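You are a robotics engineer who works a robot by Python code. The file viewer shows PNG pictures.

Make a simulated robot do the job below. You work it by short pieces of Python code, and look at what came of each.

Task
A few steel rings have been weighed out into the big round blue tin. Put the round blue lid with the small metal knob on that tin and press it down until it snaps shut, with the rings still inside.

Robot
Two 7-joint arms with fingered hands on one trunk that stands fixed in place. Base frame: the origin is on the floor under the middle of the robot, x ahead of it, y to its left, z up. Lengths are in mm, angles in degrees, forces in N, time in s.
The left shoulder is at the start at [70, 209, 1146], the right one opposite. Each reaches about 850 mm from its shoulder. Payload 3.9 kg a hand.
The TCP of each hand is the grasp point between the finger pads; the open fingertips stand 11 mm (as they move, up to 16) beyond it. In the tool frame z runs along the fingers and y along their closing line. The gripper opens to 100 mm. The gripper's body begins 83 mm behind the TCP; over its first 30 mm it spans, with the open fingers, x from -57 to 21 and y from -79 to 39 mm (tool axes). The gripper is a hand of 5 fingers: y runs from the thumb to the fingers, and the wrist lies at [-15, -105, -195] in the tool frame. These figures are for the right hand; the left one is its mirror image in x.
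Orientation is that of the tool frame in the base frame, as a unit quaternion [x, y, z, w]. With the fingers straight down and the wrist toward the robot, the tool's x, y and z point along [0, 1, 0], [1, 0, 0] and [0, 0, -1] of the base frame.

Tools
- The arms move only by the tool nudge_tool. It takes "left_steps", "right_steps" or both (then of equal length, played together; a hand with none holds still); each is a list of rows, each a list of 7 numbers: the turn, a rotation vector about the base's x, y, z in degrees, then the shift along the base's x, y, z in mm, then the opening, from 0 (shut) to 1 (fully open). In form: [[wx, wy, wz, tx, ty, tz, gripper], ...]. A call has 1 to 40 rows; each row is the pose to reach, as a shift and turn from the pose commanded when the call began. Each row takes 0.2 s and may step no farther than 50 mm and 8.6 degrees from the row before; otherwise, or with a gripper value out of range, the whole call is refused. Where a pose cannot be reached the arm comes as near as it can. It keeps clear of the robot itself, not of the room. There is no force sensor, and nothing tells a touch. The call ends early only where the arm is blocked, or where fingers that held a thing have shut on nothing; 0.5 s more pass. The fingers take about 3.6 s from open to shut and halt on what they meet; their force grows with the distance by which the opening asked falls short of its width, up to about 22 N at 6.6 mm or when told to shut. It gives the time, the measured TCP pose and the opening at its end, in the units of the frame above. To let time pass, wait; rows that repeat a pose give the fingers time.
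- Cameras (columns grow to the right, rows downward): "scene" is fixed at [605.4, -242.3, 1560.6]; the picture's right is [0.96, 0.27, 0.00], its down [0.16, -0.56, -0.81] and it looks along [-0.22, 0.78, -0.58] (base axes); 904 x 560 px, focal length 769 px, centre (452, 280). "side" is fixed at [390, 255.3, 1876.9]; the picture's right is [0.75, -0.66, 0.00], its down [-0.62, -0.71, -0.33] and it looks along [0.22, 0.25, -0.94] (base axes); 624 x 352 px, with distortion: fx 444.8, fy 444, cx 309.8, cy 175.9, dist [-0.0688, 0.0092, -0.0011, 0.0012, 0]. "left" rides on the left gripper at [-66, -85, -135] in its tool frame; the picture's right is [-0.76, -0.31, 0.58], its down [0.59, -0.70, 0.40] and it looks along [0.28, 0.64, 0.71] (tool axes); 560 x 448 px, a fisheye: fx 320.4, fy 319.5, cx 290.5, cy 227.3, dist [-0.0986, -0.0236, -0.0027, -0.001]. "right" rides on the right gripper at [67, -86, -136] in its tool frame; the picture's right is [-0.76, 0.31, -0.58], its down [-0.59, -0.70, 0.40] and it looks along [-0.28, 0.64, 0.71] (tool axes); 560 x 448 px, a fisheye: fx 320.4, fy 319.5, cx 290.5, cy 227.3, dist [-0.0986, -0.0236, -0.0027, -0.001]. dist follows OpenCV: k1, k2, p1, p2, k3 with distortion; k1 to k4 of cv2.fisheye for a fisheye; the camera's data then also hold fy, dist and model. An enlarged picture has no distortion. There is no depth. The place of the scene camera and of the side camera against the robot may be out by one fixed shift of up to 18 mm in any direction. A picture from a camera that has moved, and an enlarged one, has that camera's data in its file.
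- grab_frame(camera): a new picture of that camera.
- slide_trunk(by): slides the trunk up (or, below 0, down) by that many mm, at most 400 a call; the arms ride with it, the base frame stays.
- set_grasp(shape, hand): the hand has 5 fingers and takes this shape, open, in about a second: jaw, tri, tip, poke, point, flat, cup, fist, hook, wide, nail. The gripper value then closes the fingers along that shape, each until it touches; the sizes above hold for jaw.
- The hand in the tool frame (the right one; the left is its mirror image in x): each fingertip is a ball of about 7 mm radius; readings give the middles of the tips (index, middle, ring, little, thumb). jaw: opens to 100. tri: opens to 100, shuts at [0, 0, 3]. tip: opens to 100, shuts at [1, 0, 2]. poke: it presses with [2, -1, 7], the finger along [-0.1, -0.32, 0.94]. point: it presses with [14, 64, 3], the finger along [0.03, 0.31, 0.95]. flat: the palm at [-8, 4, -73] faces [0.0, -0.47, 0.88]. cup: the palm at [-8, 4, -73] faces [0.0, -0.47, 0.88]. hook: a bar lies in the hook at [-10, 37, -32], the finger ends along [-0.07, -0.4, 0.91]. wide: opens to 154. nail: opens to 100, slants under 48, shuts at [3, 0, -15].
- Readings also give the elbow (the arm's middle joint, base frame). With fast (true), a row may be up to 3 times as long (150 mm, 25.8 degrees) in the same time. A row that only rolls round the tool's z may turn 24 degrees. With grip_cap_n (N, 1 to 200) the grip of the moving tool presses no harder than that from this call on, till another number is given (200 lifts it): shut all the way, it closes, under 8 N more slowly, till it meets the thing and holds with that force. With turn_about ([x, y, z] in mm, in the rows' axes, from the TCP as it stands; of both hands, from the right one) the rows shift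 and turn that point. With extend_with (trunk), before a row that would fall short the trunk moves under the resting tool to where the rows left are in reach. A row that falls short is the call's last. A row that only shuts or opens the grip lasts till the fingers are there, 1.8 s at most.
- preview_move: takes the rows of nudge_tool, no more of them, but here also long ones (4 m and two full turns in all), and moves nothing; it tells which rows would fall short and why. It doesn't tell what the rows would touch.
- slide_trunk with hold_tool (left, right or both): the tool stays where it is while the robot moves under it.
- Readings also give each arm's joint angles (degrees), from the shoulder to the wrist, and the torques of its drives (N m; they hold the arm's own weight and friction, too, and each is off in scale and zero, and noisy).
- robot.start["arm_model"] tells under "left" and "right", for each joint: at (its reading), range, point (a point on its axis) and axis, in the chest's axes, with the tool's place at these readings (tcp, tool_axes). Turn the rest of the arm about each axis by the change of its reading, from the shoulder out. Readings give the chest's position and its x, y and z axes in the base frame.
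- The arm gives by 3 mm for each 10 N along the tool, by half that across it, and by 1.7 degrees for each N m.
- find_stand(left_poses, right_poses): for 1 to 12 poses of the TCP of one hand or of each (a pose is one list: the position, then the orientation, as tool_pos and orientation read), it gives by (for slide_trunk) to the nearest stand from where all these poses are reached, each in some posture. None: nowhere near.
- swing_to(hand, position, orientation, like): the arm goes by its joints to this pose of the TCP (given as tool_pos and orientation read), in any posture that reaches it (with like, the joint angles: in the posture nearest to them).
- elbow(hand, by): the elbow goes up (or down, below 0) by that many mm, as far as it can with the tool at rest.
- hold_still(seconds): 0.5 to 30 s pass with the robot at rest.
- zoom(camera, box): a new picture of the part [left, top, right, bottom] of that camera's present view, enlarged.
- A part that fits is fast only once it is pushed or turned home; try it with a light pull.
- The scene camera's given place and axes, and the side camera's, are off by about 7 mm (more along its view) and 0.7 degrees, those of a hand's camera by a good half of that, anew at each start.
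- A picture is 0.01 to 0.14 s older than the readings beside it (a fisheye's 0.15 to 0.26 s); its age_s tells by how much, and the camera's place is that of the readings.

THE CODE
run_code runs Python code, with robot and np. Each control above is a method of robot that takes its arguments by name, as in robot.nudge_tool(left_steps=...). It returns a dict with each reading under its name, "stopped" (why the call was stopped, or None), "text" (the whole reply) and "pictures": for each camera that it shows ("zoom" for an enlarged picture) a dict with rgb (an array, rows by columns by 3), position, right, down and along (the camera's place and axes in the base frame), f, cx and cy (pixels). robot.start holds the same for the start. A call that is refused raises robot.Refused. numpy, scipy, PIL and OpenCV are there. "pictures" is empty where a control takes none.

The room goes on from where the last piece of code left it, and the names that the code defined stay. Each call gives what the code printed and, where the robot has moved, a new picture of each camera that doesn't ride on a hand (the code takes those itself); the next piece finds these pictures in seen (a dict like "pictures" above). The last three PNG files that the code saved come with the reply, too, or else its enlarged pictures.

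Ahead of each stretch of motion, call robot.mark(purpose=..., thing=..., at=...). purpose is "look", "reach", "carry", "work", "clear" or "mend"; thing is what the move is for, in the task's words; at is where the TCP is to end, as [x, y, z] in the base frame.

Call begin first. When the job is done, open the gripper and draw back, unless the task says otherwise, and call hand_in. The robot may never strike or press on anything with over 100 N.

Request:
begin()

```text
The code runs in /workdir/runs/start0.
time: 0.0
left_tool_pos: [423.2, 538.3, 1097.8]
left_orientation: [0.707, 0.707, 0.0, -0.001]
left_grip_width: 99.8
left_shape: jaw
left_fingertips: [[-6.0, 55.1, 0.0], [10.6, 56.8, 4.5], [27.5, 57.5, 0.0], [42.6, 54.3, -20.5], [0.9, -57.5, 3.1]]
left_joint angles: [159.2, 5.8, -60.6, 100.1, -140.0, 66.6, 74.3]
left_joint torques: [9.28, -8.33, -2.32, -7.33, 0.59, 0.19, 0.07]
left_elbow: [183.2, 264.2, 1407.1]
right_tool_pos: [353.3, 101.1, 1215.2]
right_orientation: [0.435, 0.901, 0.0, 0.0]
right_grip_width: 99.6
right_shape: jaw
right_fingertips: [[6.0, 54.3, 0.4], [-11.0, 56.8, 4.3], [-29.0, 57.1, -0.3], [-43.0, 53.7, -20.7], [0.5, -57.6, 3.0]]
right_joint angles: [141.7, 25.9, 90.1, 109.8, 89.1, 83.6, -152.2]
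right_joint torques: [6.27, 2.84, 7.36, -7.96, -0.59, -0.4, -0.01]
right_elbow: [238.1, -307.7, 1358.8]
trunk travel left (down, up): [-787.0, 53.0]
chest position: [-0.7, -0.2, 1147.3]
chest axes: [[1.0, 0.0, 0.0], [0.0, 1.0, 0.0], [0.0, 0.0, 1.0]]
at 0 s; pictures: scene, side
```

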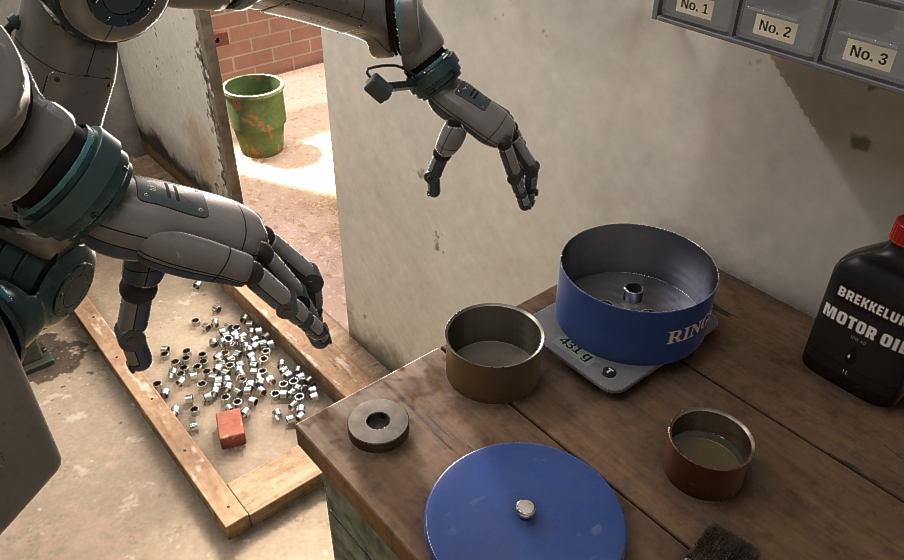

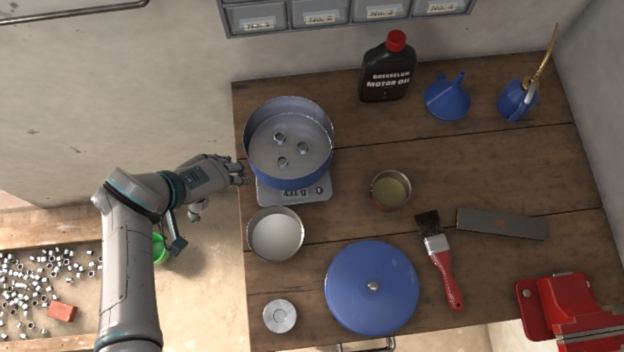

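```python
import numpy as np, json
from PIL import Image
s=robot.start
print(s.keys())
for k,v in s['pictures'].items():
    print(k,{a:(b if a!='rgb' else b.shape) for a,b in v.items()})
print(s['arm_model'])
z1=robot.zoom(camera='scene',box=[400,400,660,560])
z2=robot.zoom(camera='scene',box=[510,200,750,400])
z3=robot.zoom(camera='side',box=[230,80,350,215])
for i,z in enumerate([z1,z2,z3]):
    p=z['pictures']['zoom']
    print({a:(b if a!='rgb' else b.shape) for a,b in p.items()})
    Image.fromarray(p['rgb']).save(f'z{i}.png')
```

```text
dict_keys(['stopped', 'text', 'time', 'left_tool_pos', 'left_orientation', 'left_grip_width', 'left_shape', 'left_fingertips', 'left_joint angles', 'left_joint torques', 'left_elbow', 'right_tool_pos', 'right_orientation', 'right_grip_width', 'right_shape', 'right_fingertips', 'right_joint angles', 'right_joint torques', 'right_elbow', 'trunk travel left (down, up)', 'chest position', 'chest axes', 'pictures', 'arm_model'])
scene {'position': array([ 605.4, -242.3, 1560.6]), 'right': array([0.9627, 0.2706, 0.    ]), 'down': array([ 0.1574, -0.5597, -0.8136]), 'along': array([-0.2202,  0.7832, -0.5814]), 'f': 769.3, 'cx': 452.0, 'cy': 280.0, 'age_s': 0.104, 'rgb': (560, 904, 3)}
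right {'position': array([ 243.2,  100.3, 1351.1]), 'right': array([ 0.7096, -0.405 ,  0.5766]), 'down': array([-0.1877, -0.8974, -0.3993]), 'along': array([ 0.6791,  0.1752, -0.7129]), 'f': 320.4, 'cx': 290.5, 'cy': 227.3, 'fy': 319.5, 'dist': array([-0.0986, -0.0236, -0.0027, -0.001 ]), 'model': 'fisheye', 'age_s': 0.187, 'rgb': (448, 560, 3)}
left {'position': array([ 337.6,  471.4, 1231.7]), 'right': array([-0.3073, -0.7574, -0.5761]), 'down': array([-0.7039,  0.5883, -0.3981]), 'along': array([ 0.6405,  0.2832, -0.7139]), 'f': 320.4, 'cx': 290.5, 'cy': 227.3, 'fy': 319.5, 'dist': array([-0.0986, -0.0236, -0.0027, -0.001 ]), 'model': 'fisheye', 'age_s': 0.179, 'rgb': (448, 560, 3)}
side {'position': array([ 390. ,  255.3, 1876.9]), 'right': array([ 0.7509, -0.6604,  0.    ]), 'down': array([-0.6233, -0.7088, -0.3303]), 'along': array([ 0.2181,  0.2481, -0.9439]), 'f': 444.8, 'cx': 309.8, 'cy': 175.9, 'fy': 444.0, 'dist': array([-0.0688,  0.0092, -0.0011,  0.0012,  0.    ]), 'model': 'radial', 'age_s': 0.072, 'rgb': (352, 624, 3)}
{'left': {'at': [159.2, 5.84, -60.6, 100.11, -139.98, 66.55, 74.3], 'range': [[-66.0, 170.0], [-23.0, 147.0], [-147.0, 147.0], [2.0, 144.0], [-164.0, 164.0], [-164.0, 164.0], [-172.0, 172.0]], 'point': [[70.0, 139.5, 0.0], [70.0, 208.7, 0.0], [100.5, 217.5, 80.4], [184.5, 263.8, 260.3], [235.7, 361.3, 241.3], [317.9, 552.7, 145.9], [351.0, 552.7, 102.0]], 'axis': [[0.0, -1.0, 0.0], [-0.9348, 0.0, 0.3551], [-0.3533, -0.1017, -0.93], [-0.8322, 0.4883, 0.2627], [-0.3588, -0.8354, 0.4164], [-0.9667, -0.2345, -0.1022], [-0.6018, -0.0001, 0.7986]], 'slides': [False, False, False, False, False, False, False], 'tcp': [423.1, 537.7, -49.1], 'tool_axes': [[-0.0001, 1.0, 0.0], [1.0, 0.0001, 0.0], [0.0, 0.0, -1.0]]}, 'right': {'at': [141.69, 25.85, 90.09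, 109.83, 89.13, 83.56, -152.21], 'range': [[-66.0, 170.0], [-23.0, 147.0], [-147.0, 147.0], [2.0, 144.0], [-164.0, 164.0], [-164.0, 164.0], [-172.0, 172.0]], 'point': [[70.0, -139.5, 0.0], [70.0, -208.8, 0.0], [118.2, -246.4, 61.0], [238.7, -307.7, 213.6], [263.9, -203.6, 245.8], [278.5, 24.2, 264.8], [304.5, 44.7, 220.9]], 'axis': [[0.0, -1.0, 0.0], [0.7847, 0.0, -0.6199], [0.5579, -0.436, 0.7061], [-0.7851, -0.0015, 0.6194], [0.0638, 0.9945, 0.0832], [-0.4912, 0.5882, -0.6425], [0.4726, 0.3726, -0.7986]], 'slides': [False, False, False, False, False, False, False], 'tcp': [351.8, 101.1, 69.9], 'tool_axes': [[-0.6192, 0.7852, 0.0], [0.7852, 0.6192, 0.0], [0.0, 0.0, -1.0]]}}
{'position': array([ 605.4, -242.3, 1560.6]), 'right': array([0.9627, 0.2706, 0.    ]), 'down': array([ 0.1574, -0.5597, -0.8136]), 'along': array([-0.2202,  0.7832, -0.5814]), 'f': 2674.8, 'cx': 180.8, 'cy': -413.5, 'age_s': 0.104, 'rgb': (560, 904, 3)}
{'position': array([ 605.4, -242.3, 1560.6]), 'right': array([0.9627, 0.2706, 0.    ]), 'down': array([ 0.1574, -0.5597, -0.8136]), 'along': array([-0.2202,  0.7832, -0.5814]), 'f': 2154.0, 'cx': -46.4, 'cy': 224.0, 'age_s': 0.104, 'rgb': (560, 904, 3)}
{'position': array([ 390. ,  255.3, 1876.9]), 'right': array([ 0.7509, -0.6604,  0.    ]), 'down': array([-0.6233, -0.7088, -0.3303]), 'along': array([ 0.2181,  0.2481, -0.9439]), 'f': 1146.1, 'cx': 363.5, 'cy': 248.7, 'age_s': 0.072, 'rgb': (350, 624, 3)}
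at 0 s; pictures: z0.png, z1.png, z2.png
```

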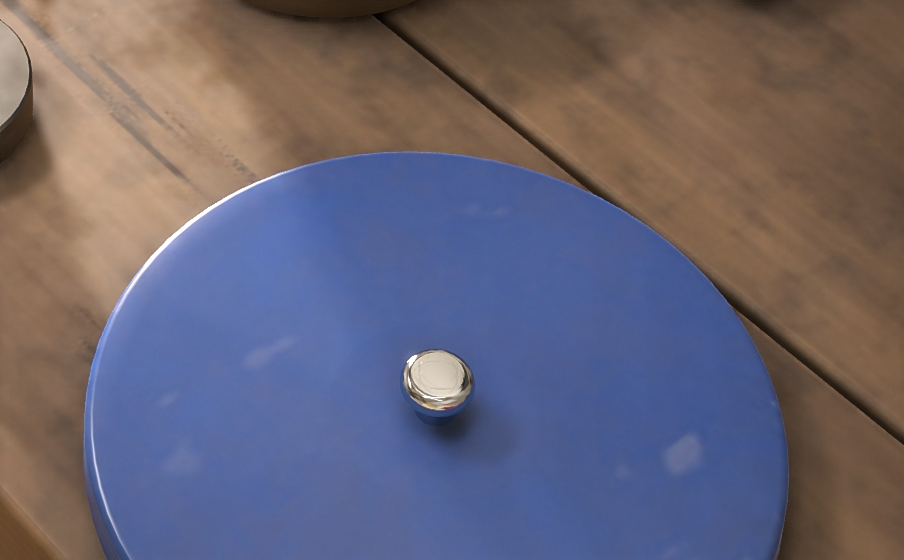

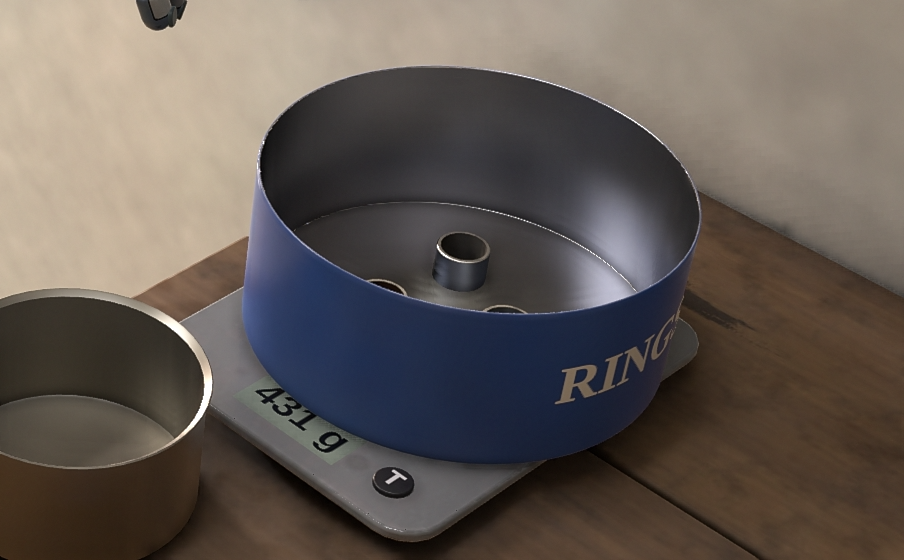

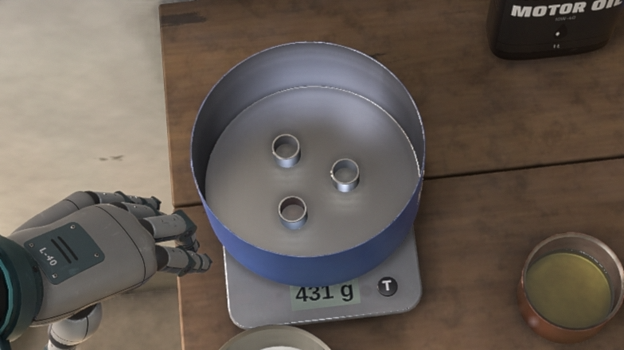

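```python
import cv2
P0=s['pictures']
Z={'s_lid':z1['pictures']['zoom'],'s_tin':z2['pictures']['zoom'],'d_tin':z3['pictures']['zoom']}
Z['d_lid']=robot.zoom(camera='side',box=[310,230,435,345])['pictures']['zoom']
Image.fromarray(Z['d_lid']['rgb']).resize((1248,700),Image.LANCZOS).save('a.png')
Image.fromarray(P0['left']['rgb']).resize((1120,896),Image.LANCZOS).save('b.png')
Image.fromarray(P0['right']['rgb']).resize((1120,896),Image.LANCZOS).save('c.png')
print({a:(b if a!='rgb' else b.shape) for a,b in Z['d_lid'].items()})
```

```text
{'position': array([ 390. ,  255.3, 1876.9]), 'right': array([ 0.7509, -0.6604,  0.    ]), 'down': array([-0.6233, -0.7088, -0.3303]), 'along': array([ 0.2181,  0.2481, -0.9439]), 'f': 1320.4, 'cx': 123.3, 'cy': -161.1, 'age_s': 0.072, 'rgb': (350, 624, 3)}
at 0 s; pictures: a.png, b.png, c.png
```

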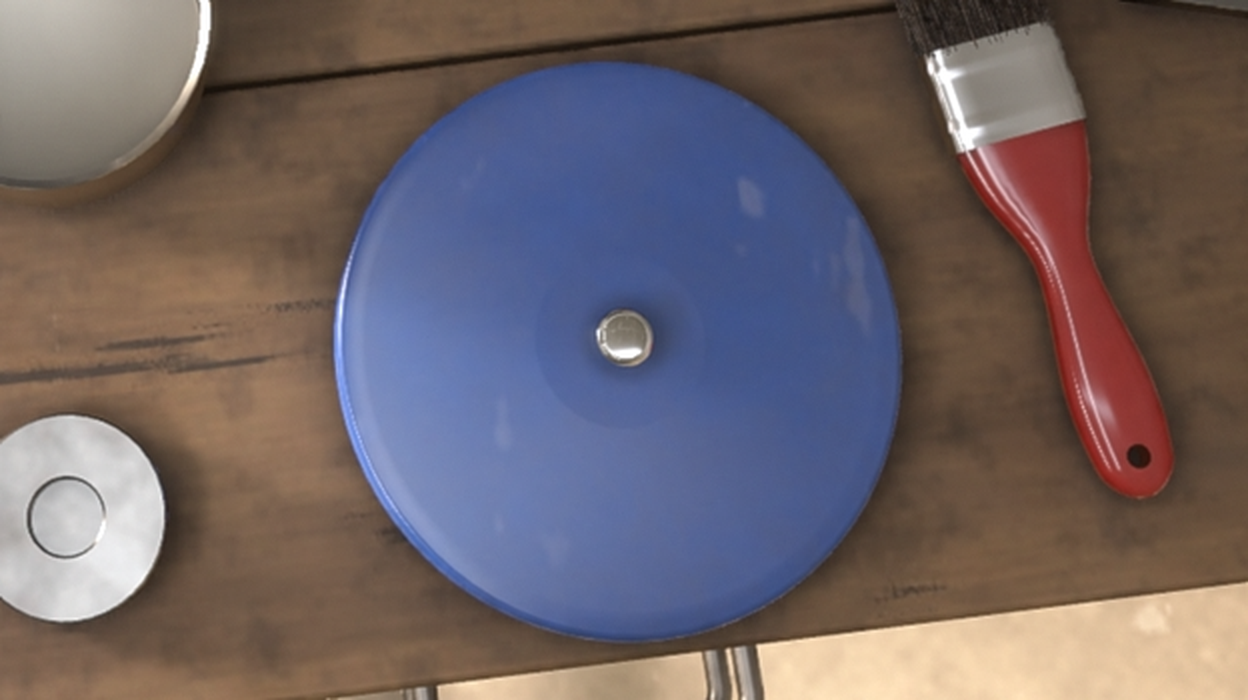

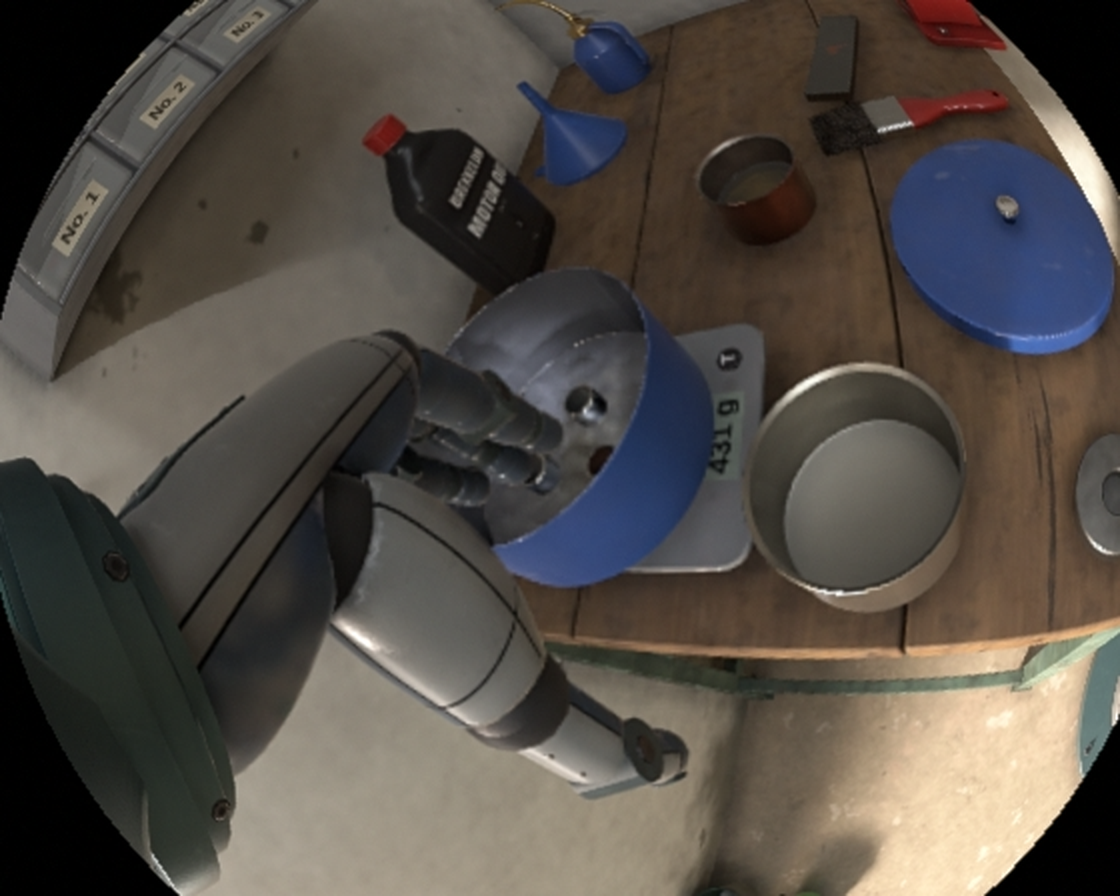

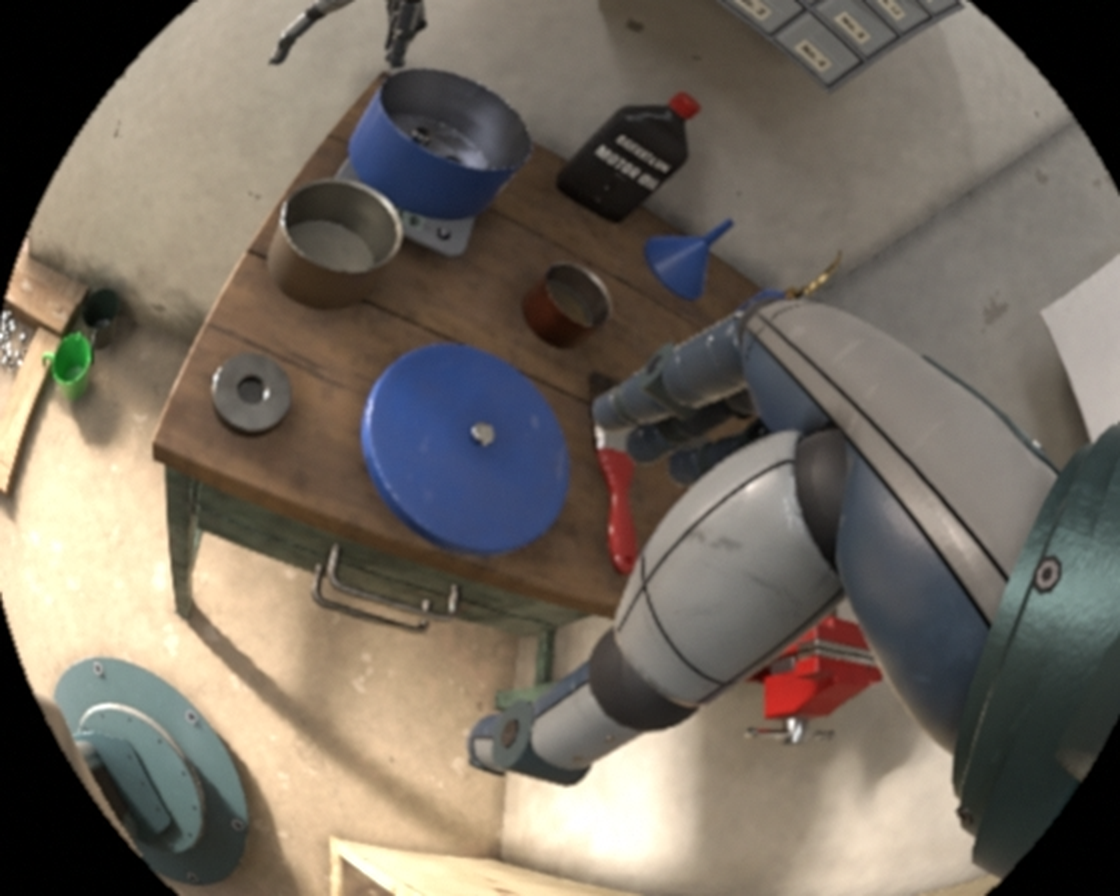

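```python
from scipy.optimize import least_squares
from scipy.spatial.transform import Rotation as Rot
def camR(p): return np.array([p['right'],p['down'],p['along']])
def proj(p,X):
    X=np.atleast_2d(np.array(X,float)); c=(X-p['position'])@camR(p).T
    x=c[:,0]/c[:,2]; y=c[:,1]/c[:,2]
    m=p.get('model')
    if m=='fisheye':
        r=np.hypot(c[:,0],c[:,1]); th=np.arctan2(r,c[:,2]); k=p['dist']
        td=th*(1+k[0]*th**2+k[1]*th**4+k[2]*th**6+k[3]*th**8)
        x=c[:,0]/r*td; y=c[:,1]/r*td
    elif m=='radial':
        k1,k2,p1,p2,k3=p['dist']; r2=x*x+y*y; g=1+k1*r2+k2*r2**2+k3*r2**3
        x,y=x*g+2*p1*x*y+p2*(r2+2*x*x), y*g+p1*(r2+2*y*y)+2*p2*x*y
    return np.c_[p['f']*x+p['cx'],p.get('fy',p['f'])*y+p['cy']]
def ray(p,uv):
    uv=np.atleast_2d(np.array(uv,float))
    K=np.array([[p['f'],0,p['cx']],[0,p.get('fy',p['f']),p['cy']],[0,0,1.]])
    m=p.get('model')
    if m=='fisheye': n=cv2.fisheye.undistortPoints(uv[:,None,:],K,np.array(p['dist']))[:,0]
    elif m=='radial': n=cv2.undistortPoints(uv[:,None,:],K,np.array(p['dist']))[:,0]
    else: n=np.c_[(uv[:,0]-p['cx'])/p['f'],(uv[:,1]-p['cy'])/p['f']]
    d=np.c_[n,np.ones(len(n))]@camR(p)
    return d/np.linalg.norm(d,axis=1)[:,None]
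def tri(obs):
    A=np.zeros((3,3));b=np.zeros(3)
    for p,uv in obs:
        d=ray(p,uv)[0]; M=np.eye(3)-np.outer(d,d); A+=M; b+=M@p['position']
    X=np.linalg.solve(A,b)
    res=[np.round(np.linalg.norm(np.cross(ray(p,uv)[0],X-p['position'])),1) for p,uv in obs]
    return X,res
def onz(p,uv,z):
    d=ray(p,uv); t=(z-p['position'][2])/d[:,2]; return p['position']+d*t[:,None]
np.set_printoptions(precision=2,suppress=True,linewidth=160)
obs=[(Z['s_lid'],(437,373)),(Z['d_lid'],(312.5,168.5)),(P0['left'],(503.5,103)),(P0['right'],(241.5,216))]
print(tri(obs)); print(tri(obs[:2])); print(tri(obs[2:]))
Z['l_lid']=robot.zoom(camera='left',box=[435,60,560,185])['pictures']['zoom']
Z['r_lid']=robot.zoom(camera='right',box=[170,165,295,285])['pictures']['zoom']
Z['s_knob']=robot.zoom(camera='scene',box=[475,475,575,545])['pictures']['zoom']
def show(p,name,sc=2):
    im=Image.fromarray(p['rgb']); im.resize((int(im.width*sc),int(im.height*sc)),Image.LANCZOS).save(name)
show(Z['l_lid'],'a.png');show(Z['r_lid'],'b.png');show(Z['s_knob'],'c.png',1)
for k in ['l_lid','r_lid','s_knob']: print({a:(b if a!='rgb' else b.shape) for a,b in Z[k].items()})
```

```text
(array([546.33, 242.95, 936.26]), [np.float64(4.9), np.float64(9.2), np.float64(7.8), np.float64(0.6)])
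(array([544.03, 234.47, 953.06]), [np.float64(0.9), np.float64(0.9)])
(array([553.15, 245.41, 927.68]), [np.float64(0.2), np.float64(0.2)])
{'position': array([ 337.6,  471.4, 1231.7]), 'right': array([-0.31, -0.76, -0.58]), 'down': array([-0.7 ,  0.59, -0.4 ]), 'along': array([ 0.64,  0.28, -0.71]), 'f': 280.4, 'cx': -41.5, 'cy': 601.1, 'age_s': 0.179, 'rgb': (560, 560, 3)}
{'position': array([ 243.2,  100.3, 1351.1]), 'right': array([ 0.71, -0.41,  0.58]), 'down': array([-0.19, -0.9 , -0.4 ]), 'along': array([ 0.68,  0.18, -0.71]), 'f': 1321.3, 'cx': 540.9, 'cy': 290.5, 'age_s': 0.187, 'rgb': (560, 560, 3)}
{'position': array([ 605.4, -242.3, 1560.6]), 'right': array([0.96, 0.27, 0.  ]), 'down': array([ 0.16, -0.56, -0.81]), 'along': array([-0.22,  0.78, -0.58]), 'f': 6154.3, 'cx': -132.0, 'cy': -1560.0, 'age_s': 0.104, 'rgb': (560, 904, 3)}
at 0 s; pictures: a.png, b.png, c.png
```

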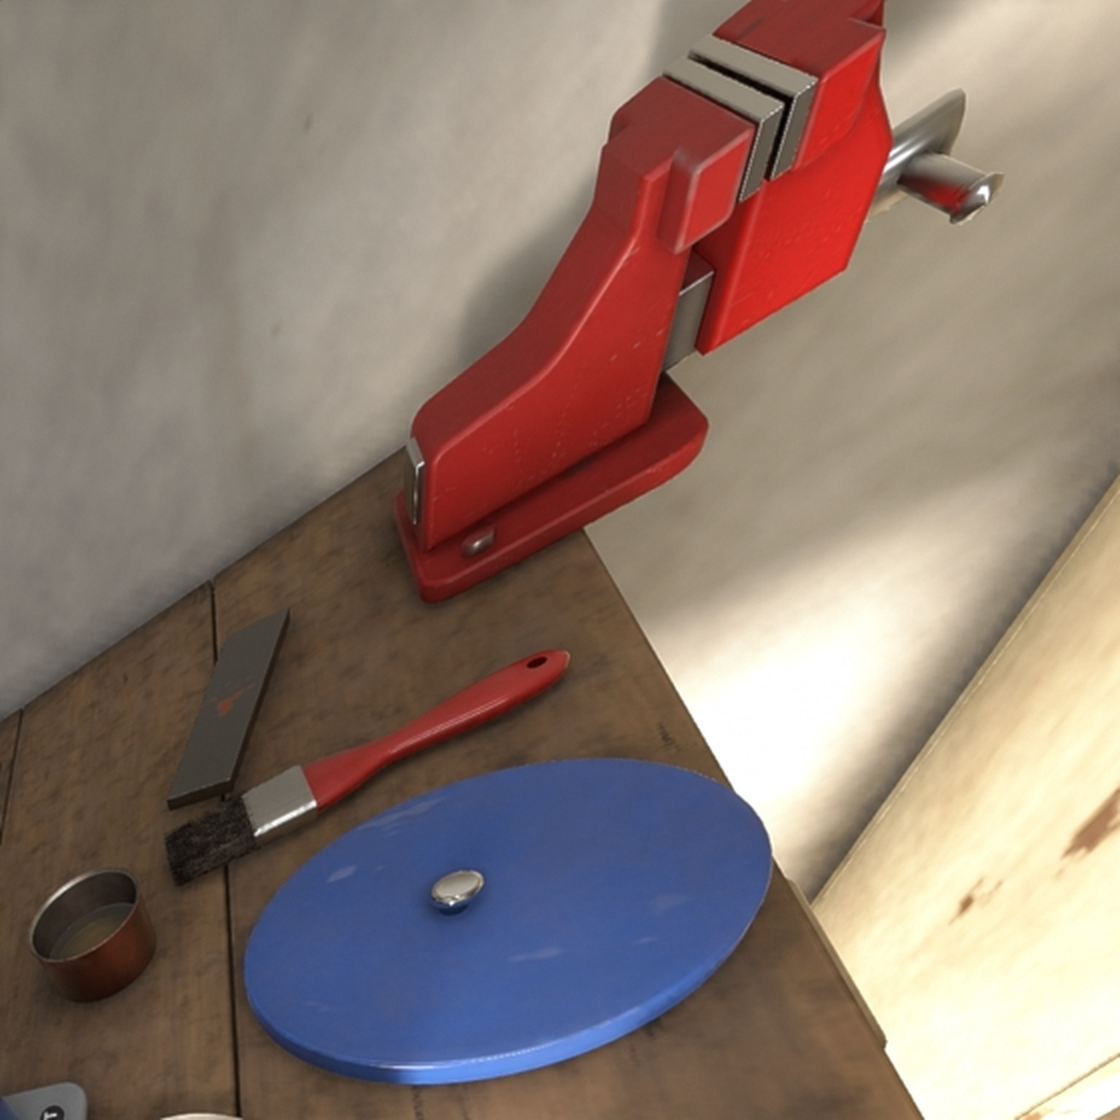

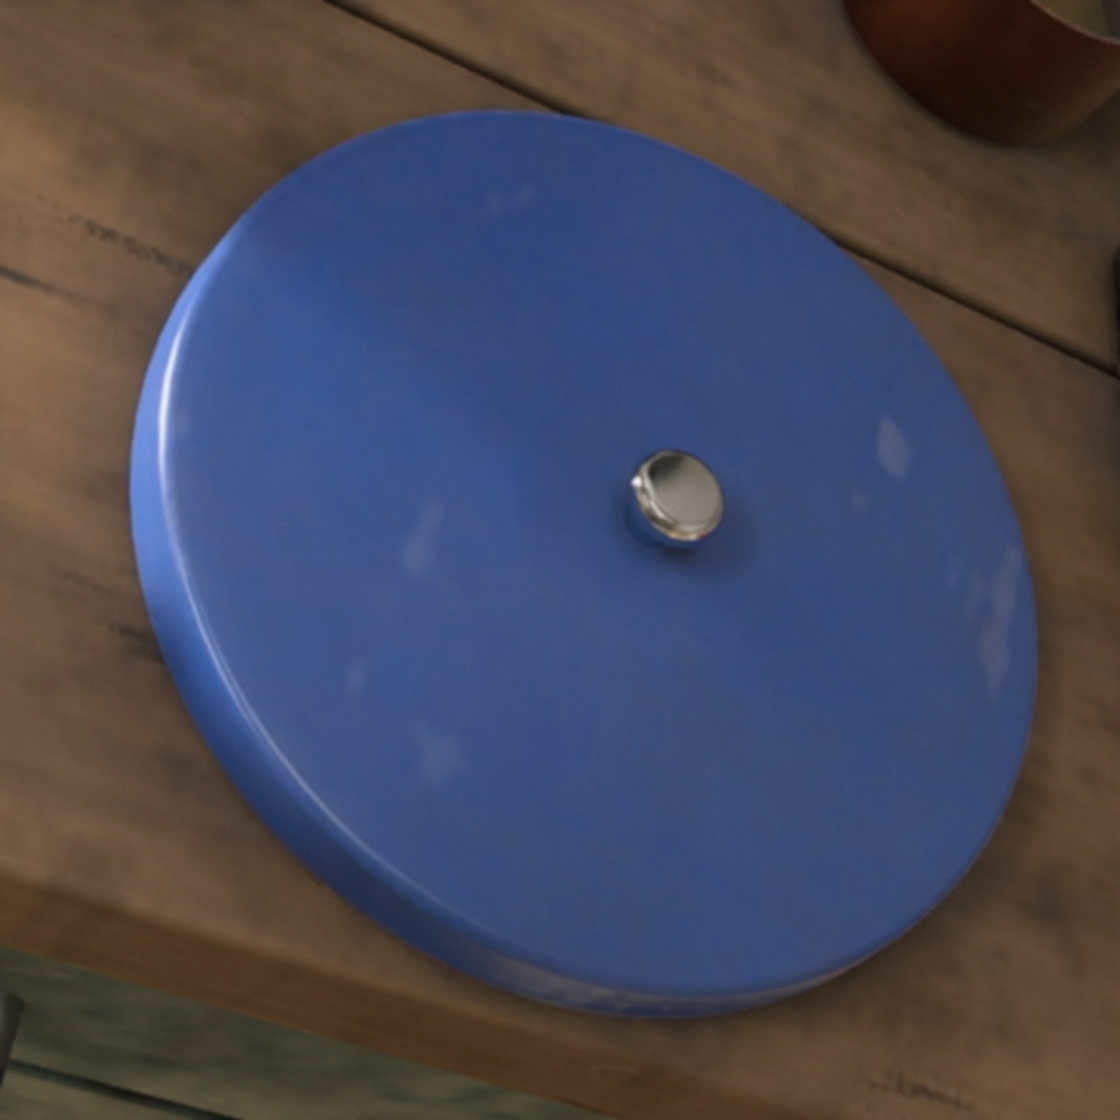

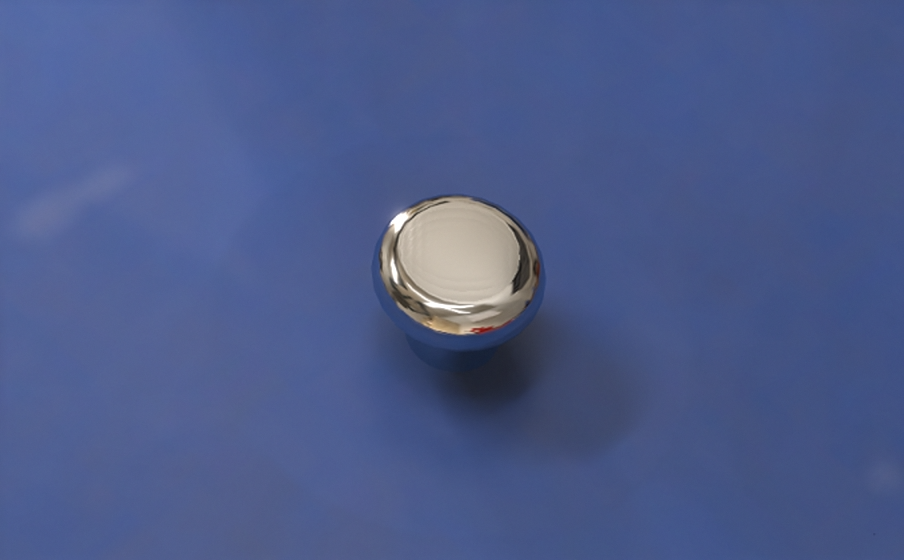

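```python
def zoom_at(cam,X,half,pc=None):
    p=pc if pc is not None else robot.grab_frame(camera=cam)['pictures'][cam]
    u,v=proj(p,X)[0]; H,W=p['rgb'].shape[:2]
    box=[max(0,int(u-half)),max(0,int(v-half)),min(W,int(u+half)),min(H,int(v+half))]
    return robot.zoom(camera=cam,box=box)['pictures']['zoom']
Z['l_tin']=robot.zoom(camera='left',box=[215,125,390,300])['pictures']['zoom']
Z['r_tin']=robot.zoom(camera='right',box=[165,28,272,135])['pictures']['zoom']
Z['d_tin2']=robot.zoom(camera='side',box=[235,92,345,207])['pictures']['zoom']
show(Z['l_tin'],'a.png');show(Z['r_tin'],'b.png');show(Z['d_tin2'],'c.png')
```

```text
at 0 s; pictures: a.png, b.png, c.png
```

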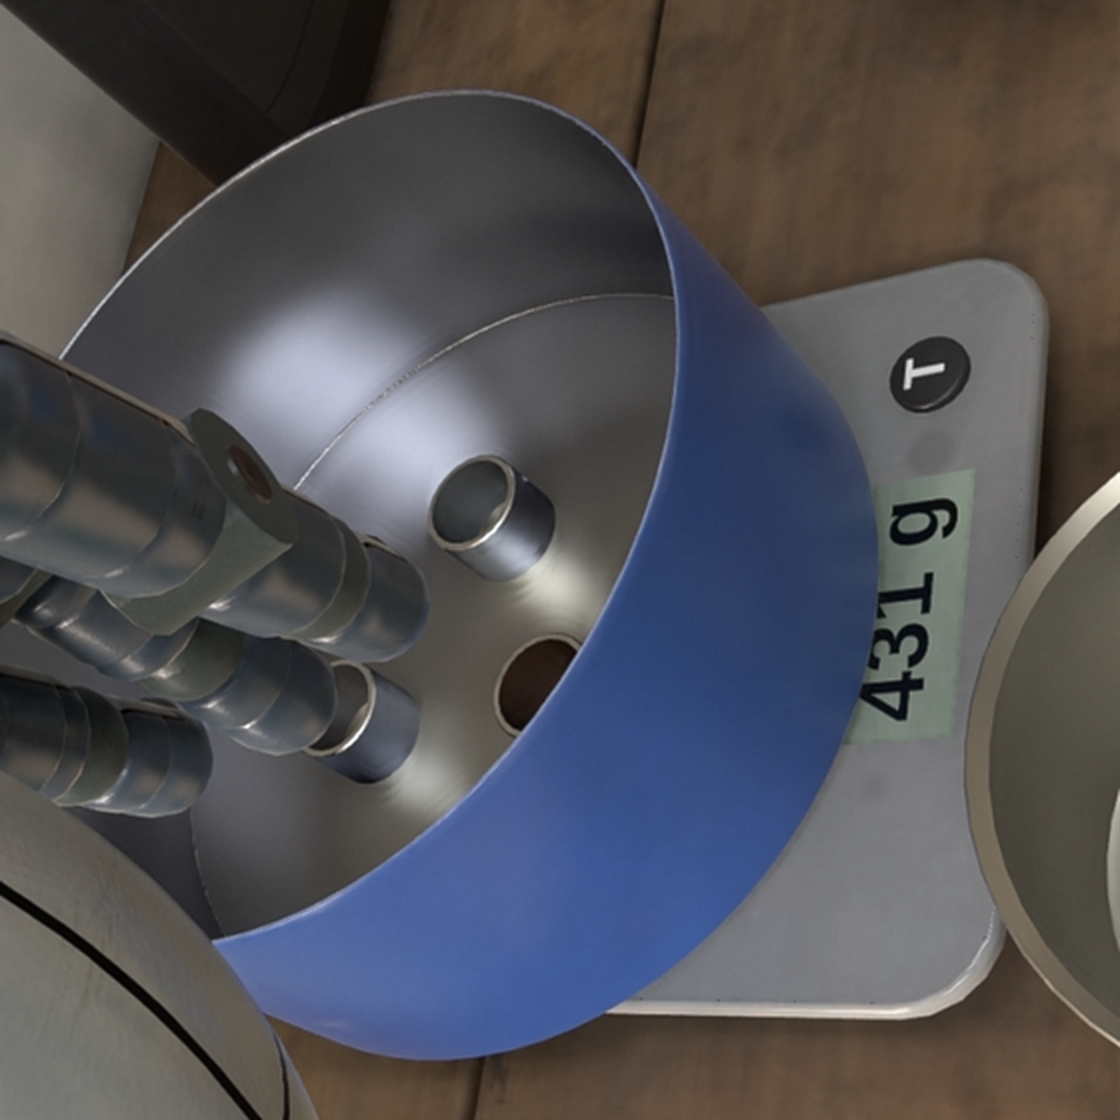

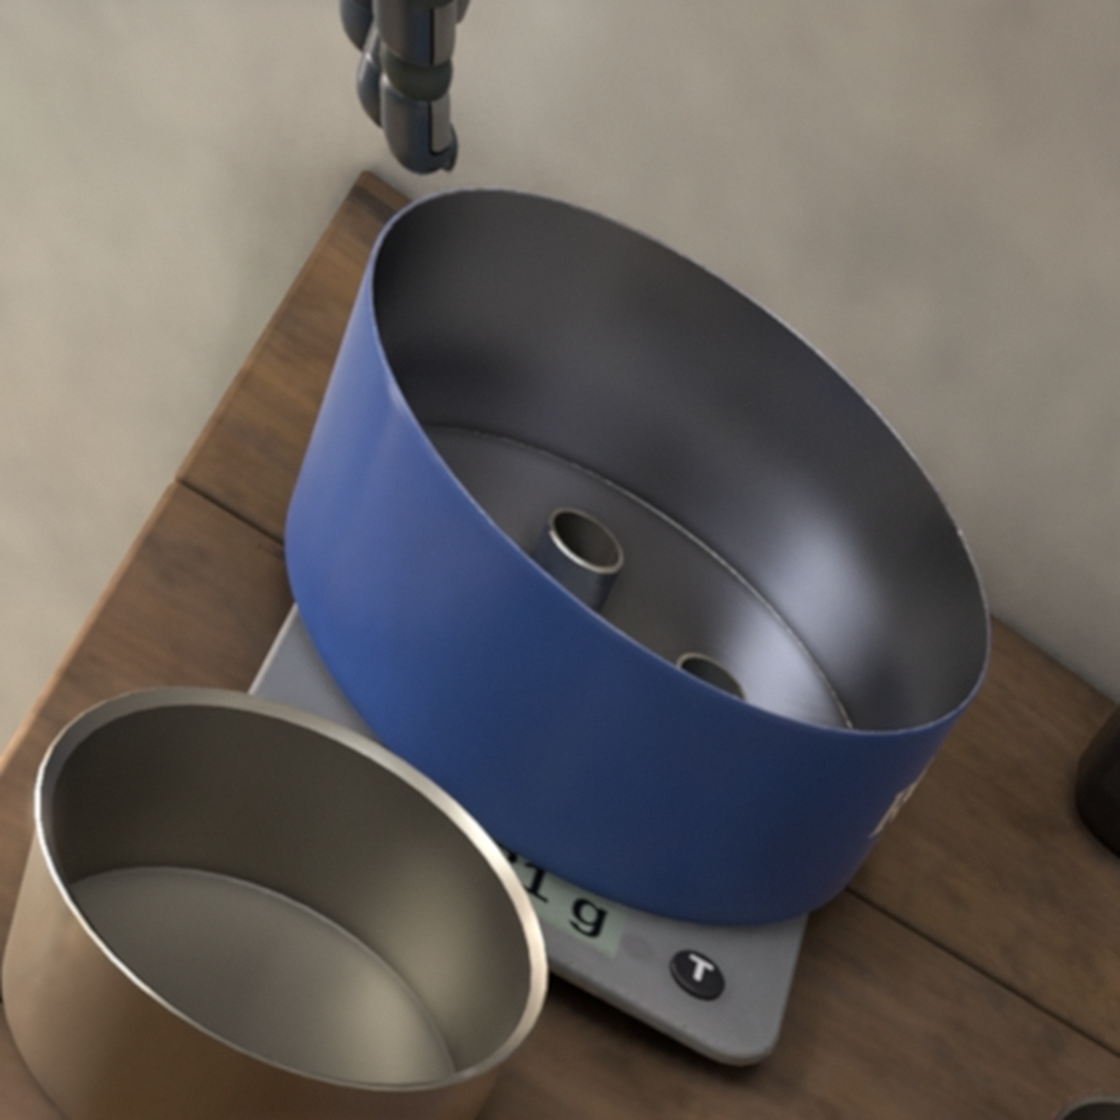

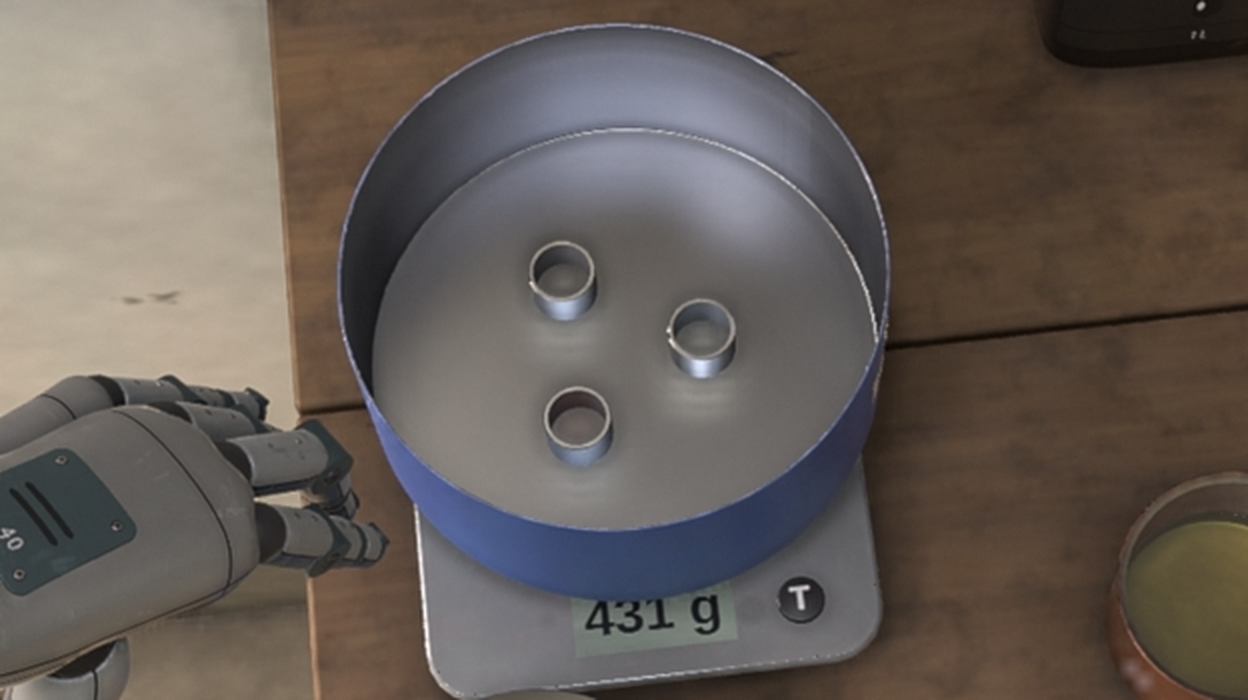

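```python
Z['s_lh']=robot.zoom(camera='scene',box=[400,110,570,220])['pictures']['zoom']
Z['s_rh']=robot.zoom(camera='scene',box=[95,255,425,460])['pictures']['zoom']
Z['d_lh']=robot.zoom(camera='side',box=[160,140,270,230])['pictures']['zoom']
def tips(r,h):
    R=Rot.from_quat(r[h+'_orientation']); return R.apply(np.array(r[h+'_fingertips']))+np.array(r[h+'_tool_pos'])
def draw(p,name,sc=1,pts=None,balls=None,curves=None):
    im=cv2.resize(np.ascontiguousarray(p['rgb']),None,fx=sc,fy=sc,interpolation=cv2.INTER_CUBIC)
    if pts is not None:
        for u,v in proj(p,pts)*sc: cv2.drawMarker(im,(int(round(u)),int(round(v))),(255,255,0),cv2.MARKER_CROSS,10,1)
    if balls is not None:
        for X in balls:
            d=X-p['position']; d/=np.linalg.norm(d); a=np.cross(d,[0,0,1.]);a/=np.linalg.norm(a);b=np.cross(d,a)
            t=np.linspace(0,2*np.pi,40); c=proj(p,X+7*(np.outer(np.cos(t),a)+np.outer(np.sin(t),b)))*sc-0.5
            cv2.polylines(im,[np.round(c*16).astype(np.int32)],True,(0,255,0),1,cv2.LINE_AA,4)
    if curves is not None:
        cols=[(255,255,0),(0,255,0),(255,0,0),(0,255,255),(255,0,255)]
        for i,C in enumerate(curves):
            for u,v in proj(p,C)*sc-0.5:
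                if abs(u)<1e4 and abs(v)<1e4: cv2.circle(im,(int(round(u*16)),int(round(v*16))),14,cols[i%5],-1,cv2.LINE_AA,4)
    Image.fromarray(im).save(name)
draw(Z['s_lh'],'a.png',1,balls=tips(s,'left'));draw(Z['s_rh'],'b.png',1,balls=tips(s,'right'));draw(Z['d_lh'],'c.png',2,balls=tips(s,'left'))
```

```text
at 0 s; pictures: a.png, b.png, c.png
```

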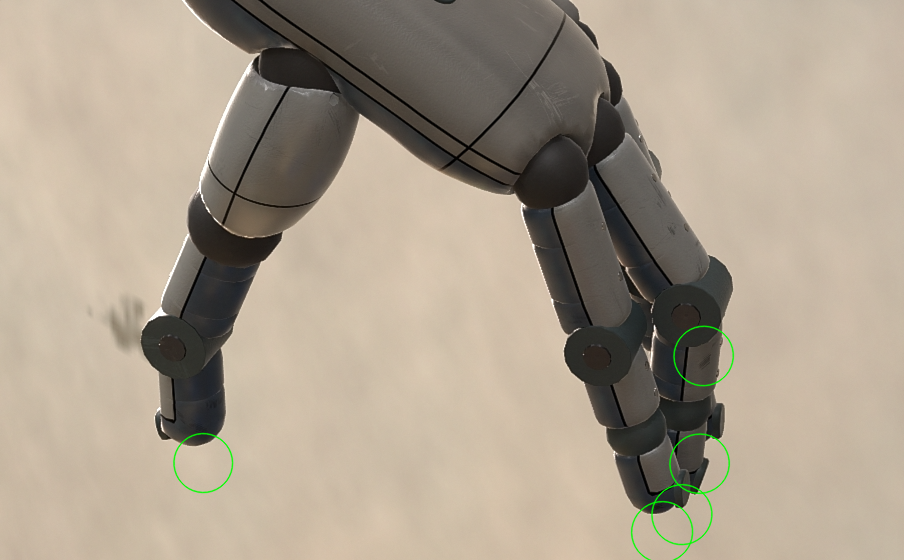

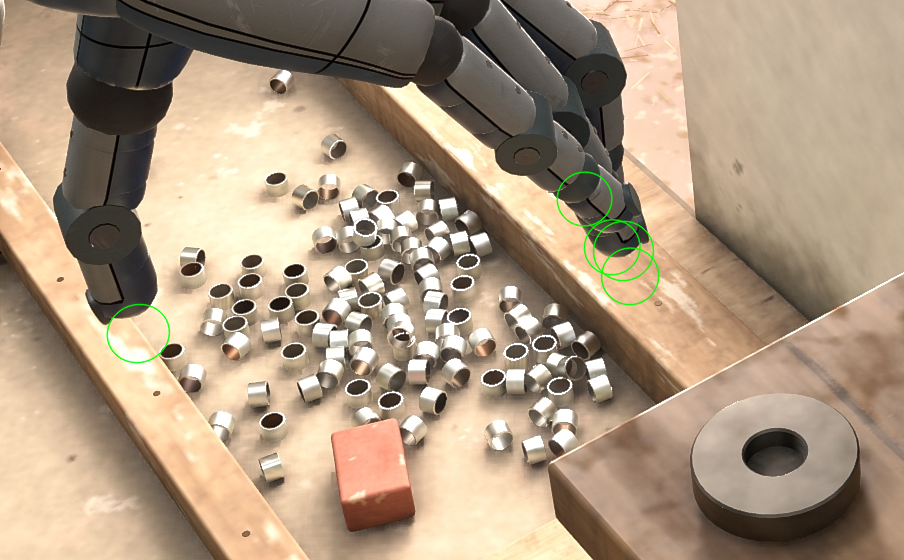

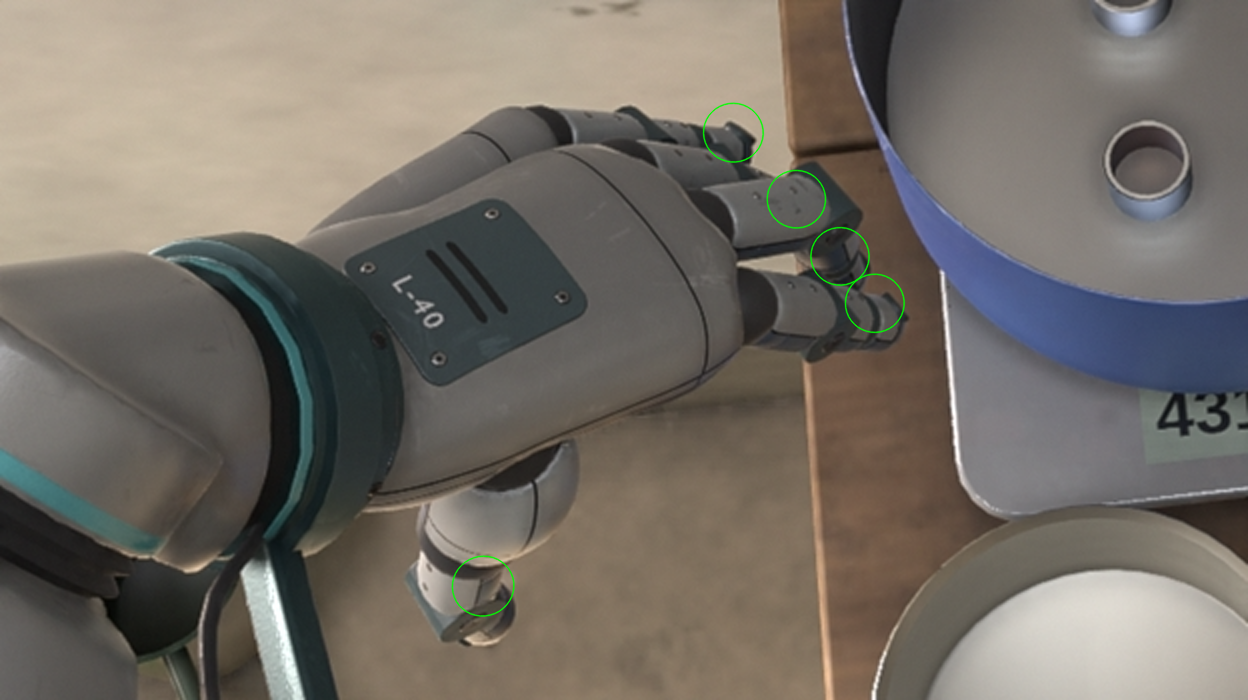

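```python
# tag pictures with camera and tool pose
def tag(p,cam,r=None):
    p['cam']=cam
    if cam in('left','right'):
        p['tp']=np.array(r[cam+'_tool_pos']);p['tq']=np.array(r[cam+'_orientation'])
    return p
for k,p in Z.items(): tag(p,{'s':'scene','d':'side','l':'left','r':'right'}[k[0]],s)
for k,p in P0.items(): tag(p,k,s)
CAMS=['scene','side','left','right']
def corr(p,cal):
    c=cal[p['cam']]; R=camR(p)
    U,_,Vt=np.linalg.svd(R); R=U@Vt
    q=dict(p); q['position']=p['position']+c[:3]@R
    R2=Rot.from_rotvec(np.radians(c[3:])).as_matrix().T@R
    q['right'],q['down'],q['along']=R2
    return q
h=lambda u,v:(u/2,v/2)
PT={'knob':[(Z['s_knob'],(459,252)),(Z['d_lid'],h(626,337)),(Z['l_lid'],h(458,884)),(Z['r_lid'],h(682,491))],
'T':[(Z['s_tin'],(394,480)),(Z['l_tin'],h(929,371)),(Z['r_tin'],h(699,971)),(Z['d_tin2'],h(801,599))],
'ringA':[(Z['s_tin'],(463,247)),(Z['r_tin'],h(586,540)),(Z['d_tin2'],h(562,271))],
'ringB':[(Z['l_tin'],h(472,502)),(Z['d_tin2'],h(702,329))],
'washer':[(Z['s_rh'],(775,452)),(Z['d_lid'],h(66,517)),(P0['right'],h(251,389))],
'hole':[(Z['d_lid'],h(1139,456)),(Z['l_lid'],h(537,661))],
'corner':[(Z['s_rh'],(551,462)),(P0['right'],h(153,443))],
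'crack':[(Z['r_tin'],h(176,482)),(Z['d_lh'],h(793,155)),(P0['left'],h(574,638))],
'scuff':[(Z['s_lid'],(683,453)),(Z['d_lid'],h(750,197)),(Z['l_lid'],h(341,873)),(Z['r_lid'],h(893,447))],
}
tl,tr=tips(s,'left'),tips(s,'right')
KN=[(Z['s_lh'],(194,415),tl[4]),(Z['s_lh'],(648,482),tl[0]),(Z['s_rh'],(126,287),tr[4]),(Z['s_rh'],(611,226),tr[0]),
(Z['d_lh'],h(487,615),tl[4]),(Z['d_lh'],h(873,322),tl[0]),(Z['r_tin'],h(416,138),tl[0])]
CI={'rim':[(Z['s_tin'],np.array([(259,165),(275,125),(320,90),(380,71),(440,66),(520,75),(600,102),(660,141),(694,185),(700,215),(640,292),(560,313),(480,310),(400,294),(330,262),(280,220)])),
 (Z['l_tin'],np.array([(64,355),(215,188),(370,107),(470,91),(570,117),(637,172),(676,295),(662,470),(583,645),(515,738),(360,878),(215,940)])/2),
 (Z['r_tin'],np.array([(371,290),(410,205),(490,189),(700,266),(850,385),(960,532),(989,635),(950,715),(852,730),(745,702),(600,614),(530,556),(425,428)])/2),
 (Z['d_tin2'],np.array([(339,280),(420,102),(620,24),(800,92),(887,280),(800,460),(615,529),(420,460)])/2)]}
CI0={'rim':np.array([680,560,1010,95.])}
def perp(p,uv,X):
    d=ray(p,uv)[0]; v=X-p['position']; e=v-d*(v@d); return e
def circ_res(p,uv,c):
    # distance (mm) between rays and a level circle
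    d=ray(p,uv); Q=onz(p,uv,c[2]); rad=Q[:,:2]-c[:2]; rr=np.linalg.norm(rad,axis=1); n=np.c_[rad/rr[:,None],np.zeros(len(rr))]
    t=np.c_[-n[:,1],n[:,0],n[:,2]]; m=np.cross(d,t); m/=np.linalg.norm(m,axis=1)[:,None]
    return (rr-c[3])*np.abs((m*n).sum(1))
def BA(PT,KN,CI,CI0,verbose=True):
    pk=list(PT);ck=list(CI)
    x0=np.r_[np.zeros(27),np.concatenate([tri(PT[k])[0] for k in pk]),np.concatenate([CI0[k] for k in ck])]
    def un(x):
        cal={c:x[6*i:6*i+6] for i,c in enumerate(CAMS)}; sh=x[24:27]
        pts={k:x[27+3*i:30+3*i] for i,k in enumerate(pk)}; o=27+3*len(pk)
        cs={k:x[o+4*i:o+4+4*i] for i,k in enumerate(ck)}
        return cal,sh,pts,cs
    def f(x):
        cal,sh,pts,cs=un(x); r=[sh/8]
        for c in CAMS:
            if c in('scene','side'): r+= [(cal[c][:3]-camR(P0[c])@sh)/np.array([4,4,7]),cal[c][3:]/0.45]
            else: r+=[cal[c][:3]/np.array([2.3,2.3,3.5]),cal[c][3:]/0.27]
        for k in pk:
            for p,uv in PT[k]: r.append(perp(corr(p,cal),uv,pts[k])/(1.5 if 'model' in p else 0.6))
        for kn in KN:
            p,uv,X=kn[:3]; r.append(perp(corr(p,cal),uv,X)/(kn[3] if len(kn)>3 else 1.2))
        for k in ck:
            for p,uv in CI[k]: r.append(circ_res(corr(p,cal),uv,cs[k])/0.5*np.sqrt(8/max(8,len(uv))))
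        return np.concatenate(r)
    o=least_squares(f,x0,loss='soft_l1',f_scale=2); cal,sh,pts,cs=un(o.x)
    sd=np.sqrt(np.diag(np.linalg.inv(o.jac.T@o.jac))); cal_s,_,pts_s,cs_s=un(sd)
    if verbose:
        print('cost',o.cost,'shift',sh)
        for c in CAMS: print(c,cal[c],cal_s[c])
        for k in pk: print(k,pts[k],pts_s[k],[round(float(np.linalg.norm(perp(corr(p,cal),uv,pts[k]))),1) for p,uv in PT[k]])
        print('KN',[round(float(np.linalg.norm(perp(corr(kn[0],cal),kn[1],kn[2]))),1) for kn in KN])
        for k in ck: print(k,cs[k],cs_s[k],[round(float(np.sqrt(np.mean(circ_res(corr(p,cal),uv,cs[k])**2))),2) for p,uv in CI[k]])
    return cal,pts,cs
cal,pts,cs=BA(PT,KN,CI,CI0)
Z['r_f']=tag(robot.zoom(camera='right',box=[215,180,400,400])['pictures']['zoom'],'right',s)
Z['l_f']=tag(robot.zoom(camera='left',box=[200,190,370,410])['pictures']['zoom'],'left',s)
draw(corr(Z['r_f'],cal),'a.png',2,balls=tr);draw(corr(Z['l_f'],cal),'b.png',2,balls=tl)
```

```text
cost 60.92866881299401 shift [ 3.41  3.42 -1.65]
scene [ 1.7   1.28  2.73 -0.58  0.07 -0.41] [2.92 2.37 3.33 0.15 0.19 0.17]
side [ 1.01 -8.07  5.06 -0.17 -0.16 -0.08] [3.58 3.47 2.87 0.23 0.22 0.15]
left [-1.46 -1.15 -9.8   0.28  0.02  0.2 ] [1.15 1.48 1.45 0.21 0.16 0.15]
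right [-1.31  1.79 -2.65  0.01  0.32  0.06] [1.63 1.53 1.88 0.15 0.16 0.14]
knob [549.48 239.58 935.37] [1.26 1.19 1.84] [0.1, 0.1, 0.1, 0.1]
T [605.77 471.87 922.18] [1.19 1.35 1.83] [0.0, 0.3, 0.2, 0.2]
ringA [619.35 624.18 941.46] [1.24 1.91 1.93] [0.4, 0.1, 0.5]
ringB [644.45 571.72 940.24] [1.55 1.7  2.25] [0.0, 0.0]
washer [364.54 322.71 917.44] [0.93 1.28 2.06] [0.3, 0.3, 0.2]
hole [658.72  92.51 917.58] [1.99 1.74 2.5 ] [0.1, 0.1]
corner [271.83 301.36 905.57] [1.6  2.54 3.51] [0.1, 0.7]
crack [514.13 661.92 898.68] [1.14 2.13 2.31] [0.2, 0.1, 0.4]
scuff [619.66 245.07 919.54] [1.47 1.23 1.94] [0.3, 0.2, 0.3, 0.1]
KN [0.2, 1.9, 3.7, 17.4, 1.3, 1.5, 0.9]
rim [ 619.01  588.45 1004.28   96.78] [1.1  1.53 1.48 0.42] [0.37, 0.31, 0.37, 0.36]
at 0 s; pictures: a.png, b.png
```

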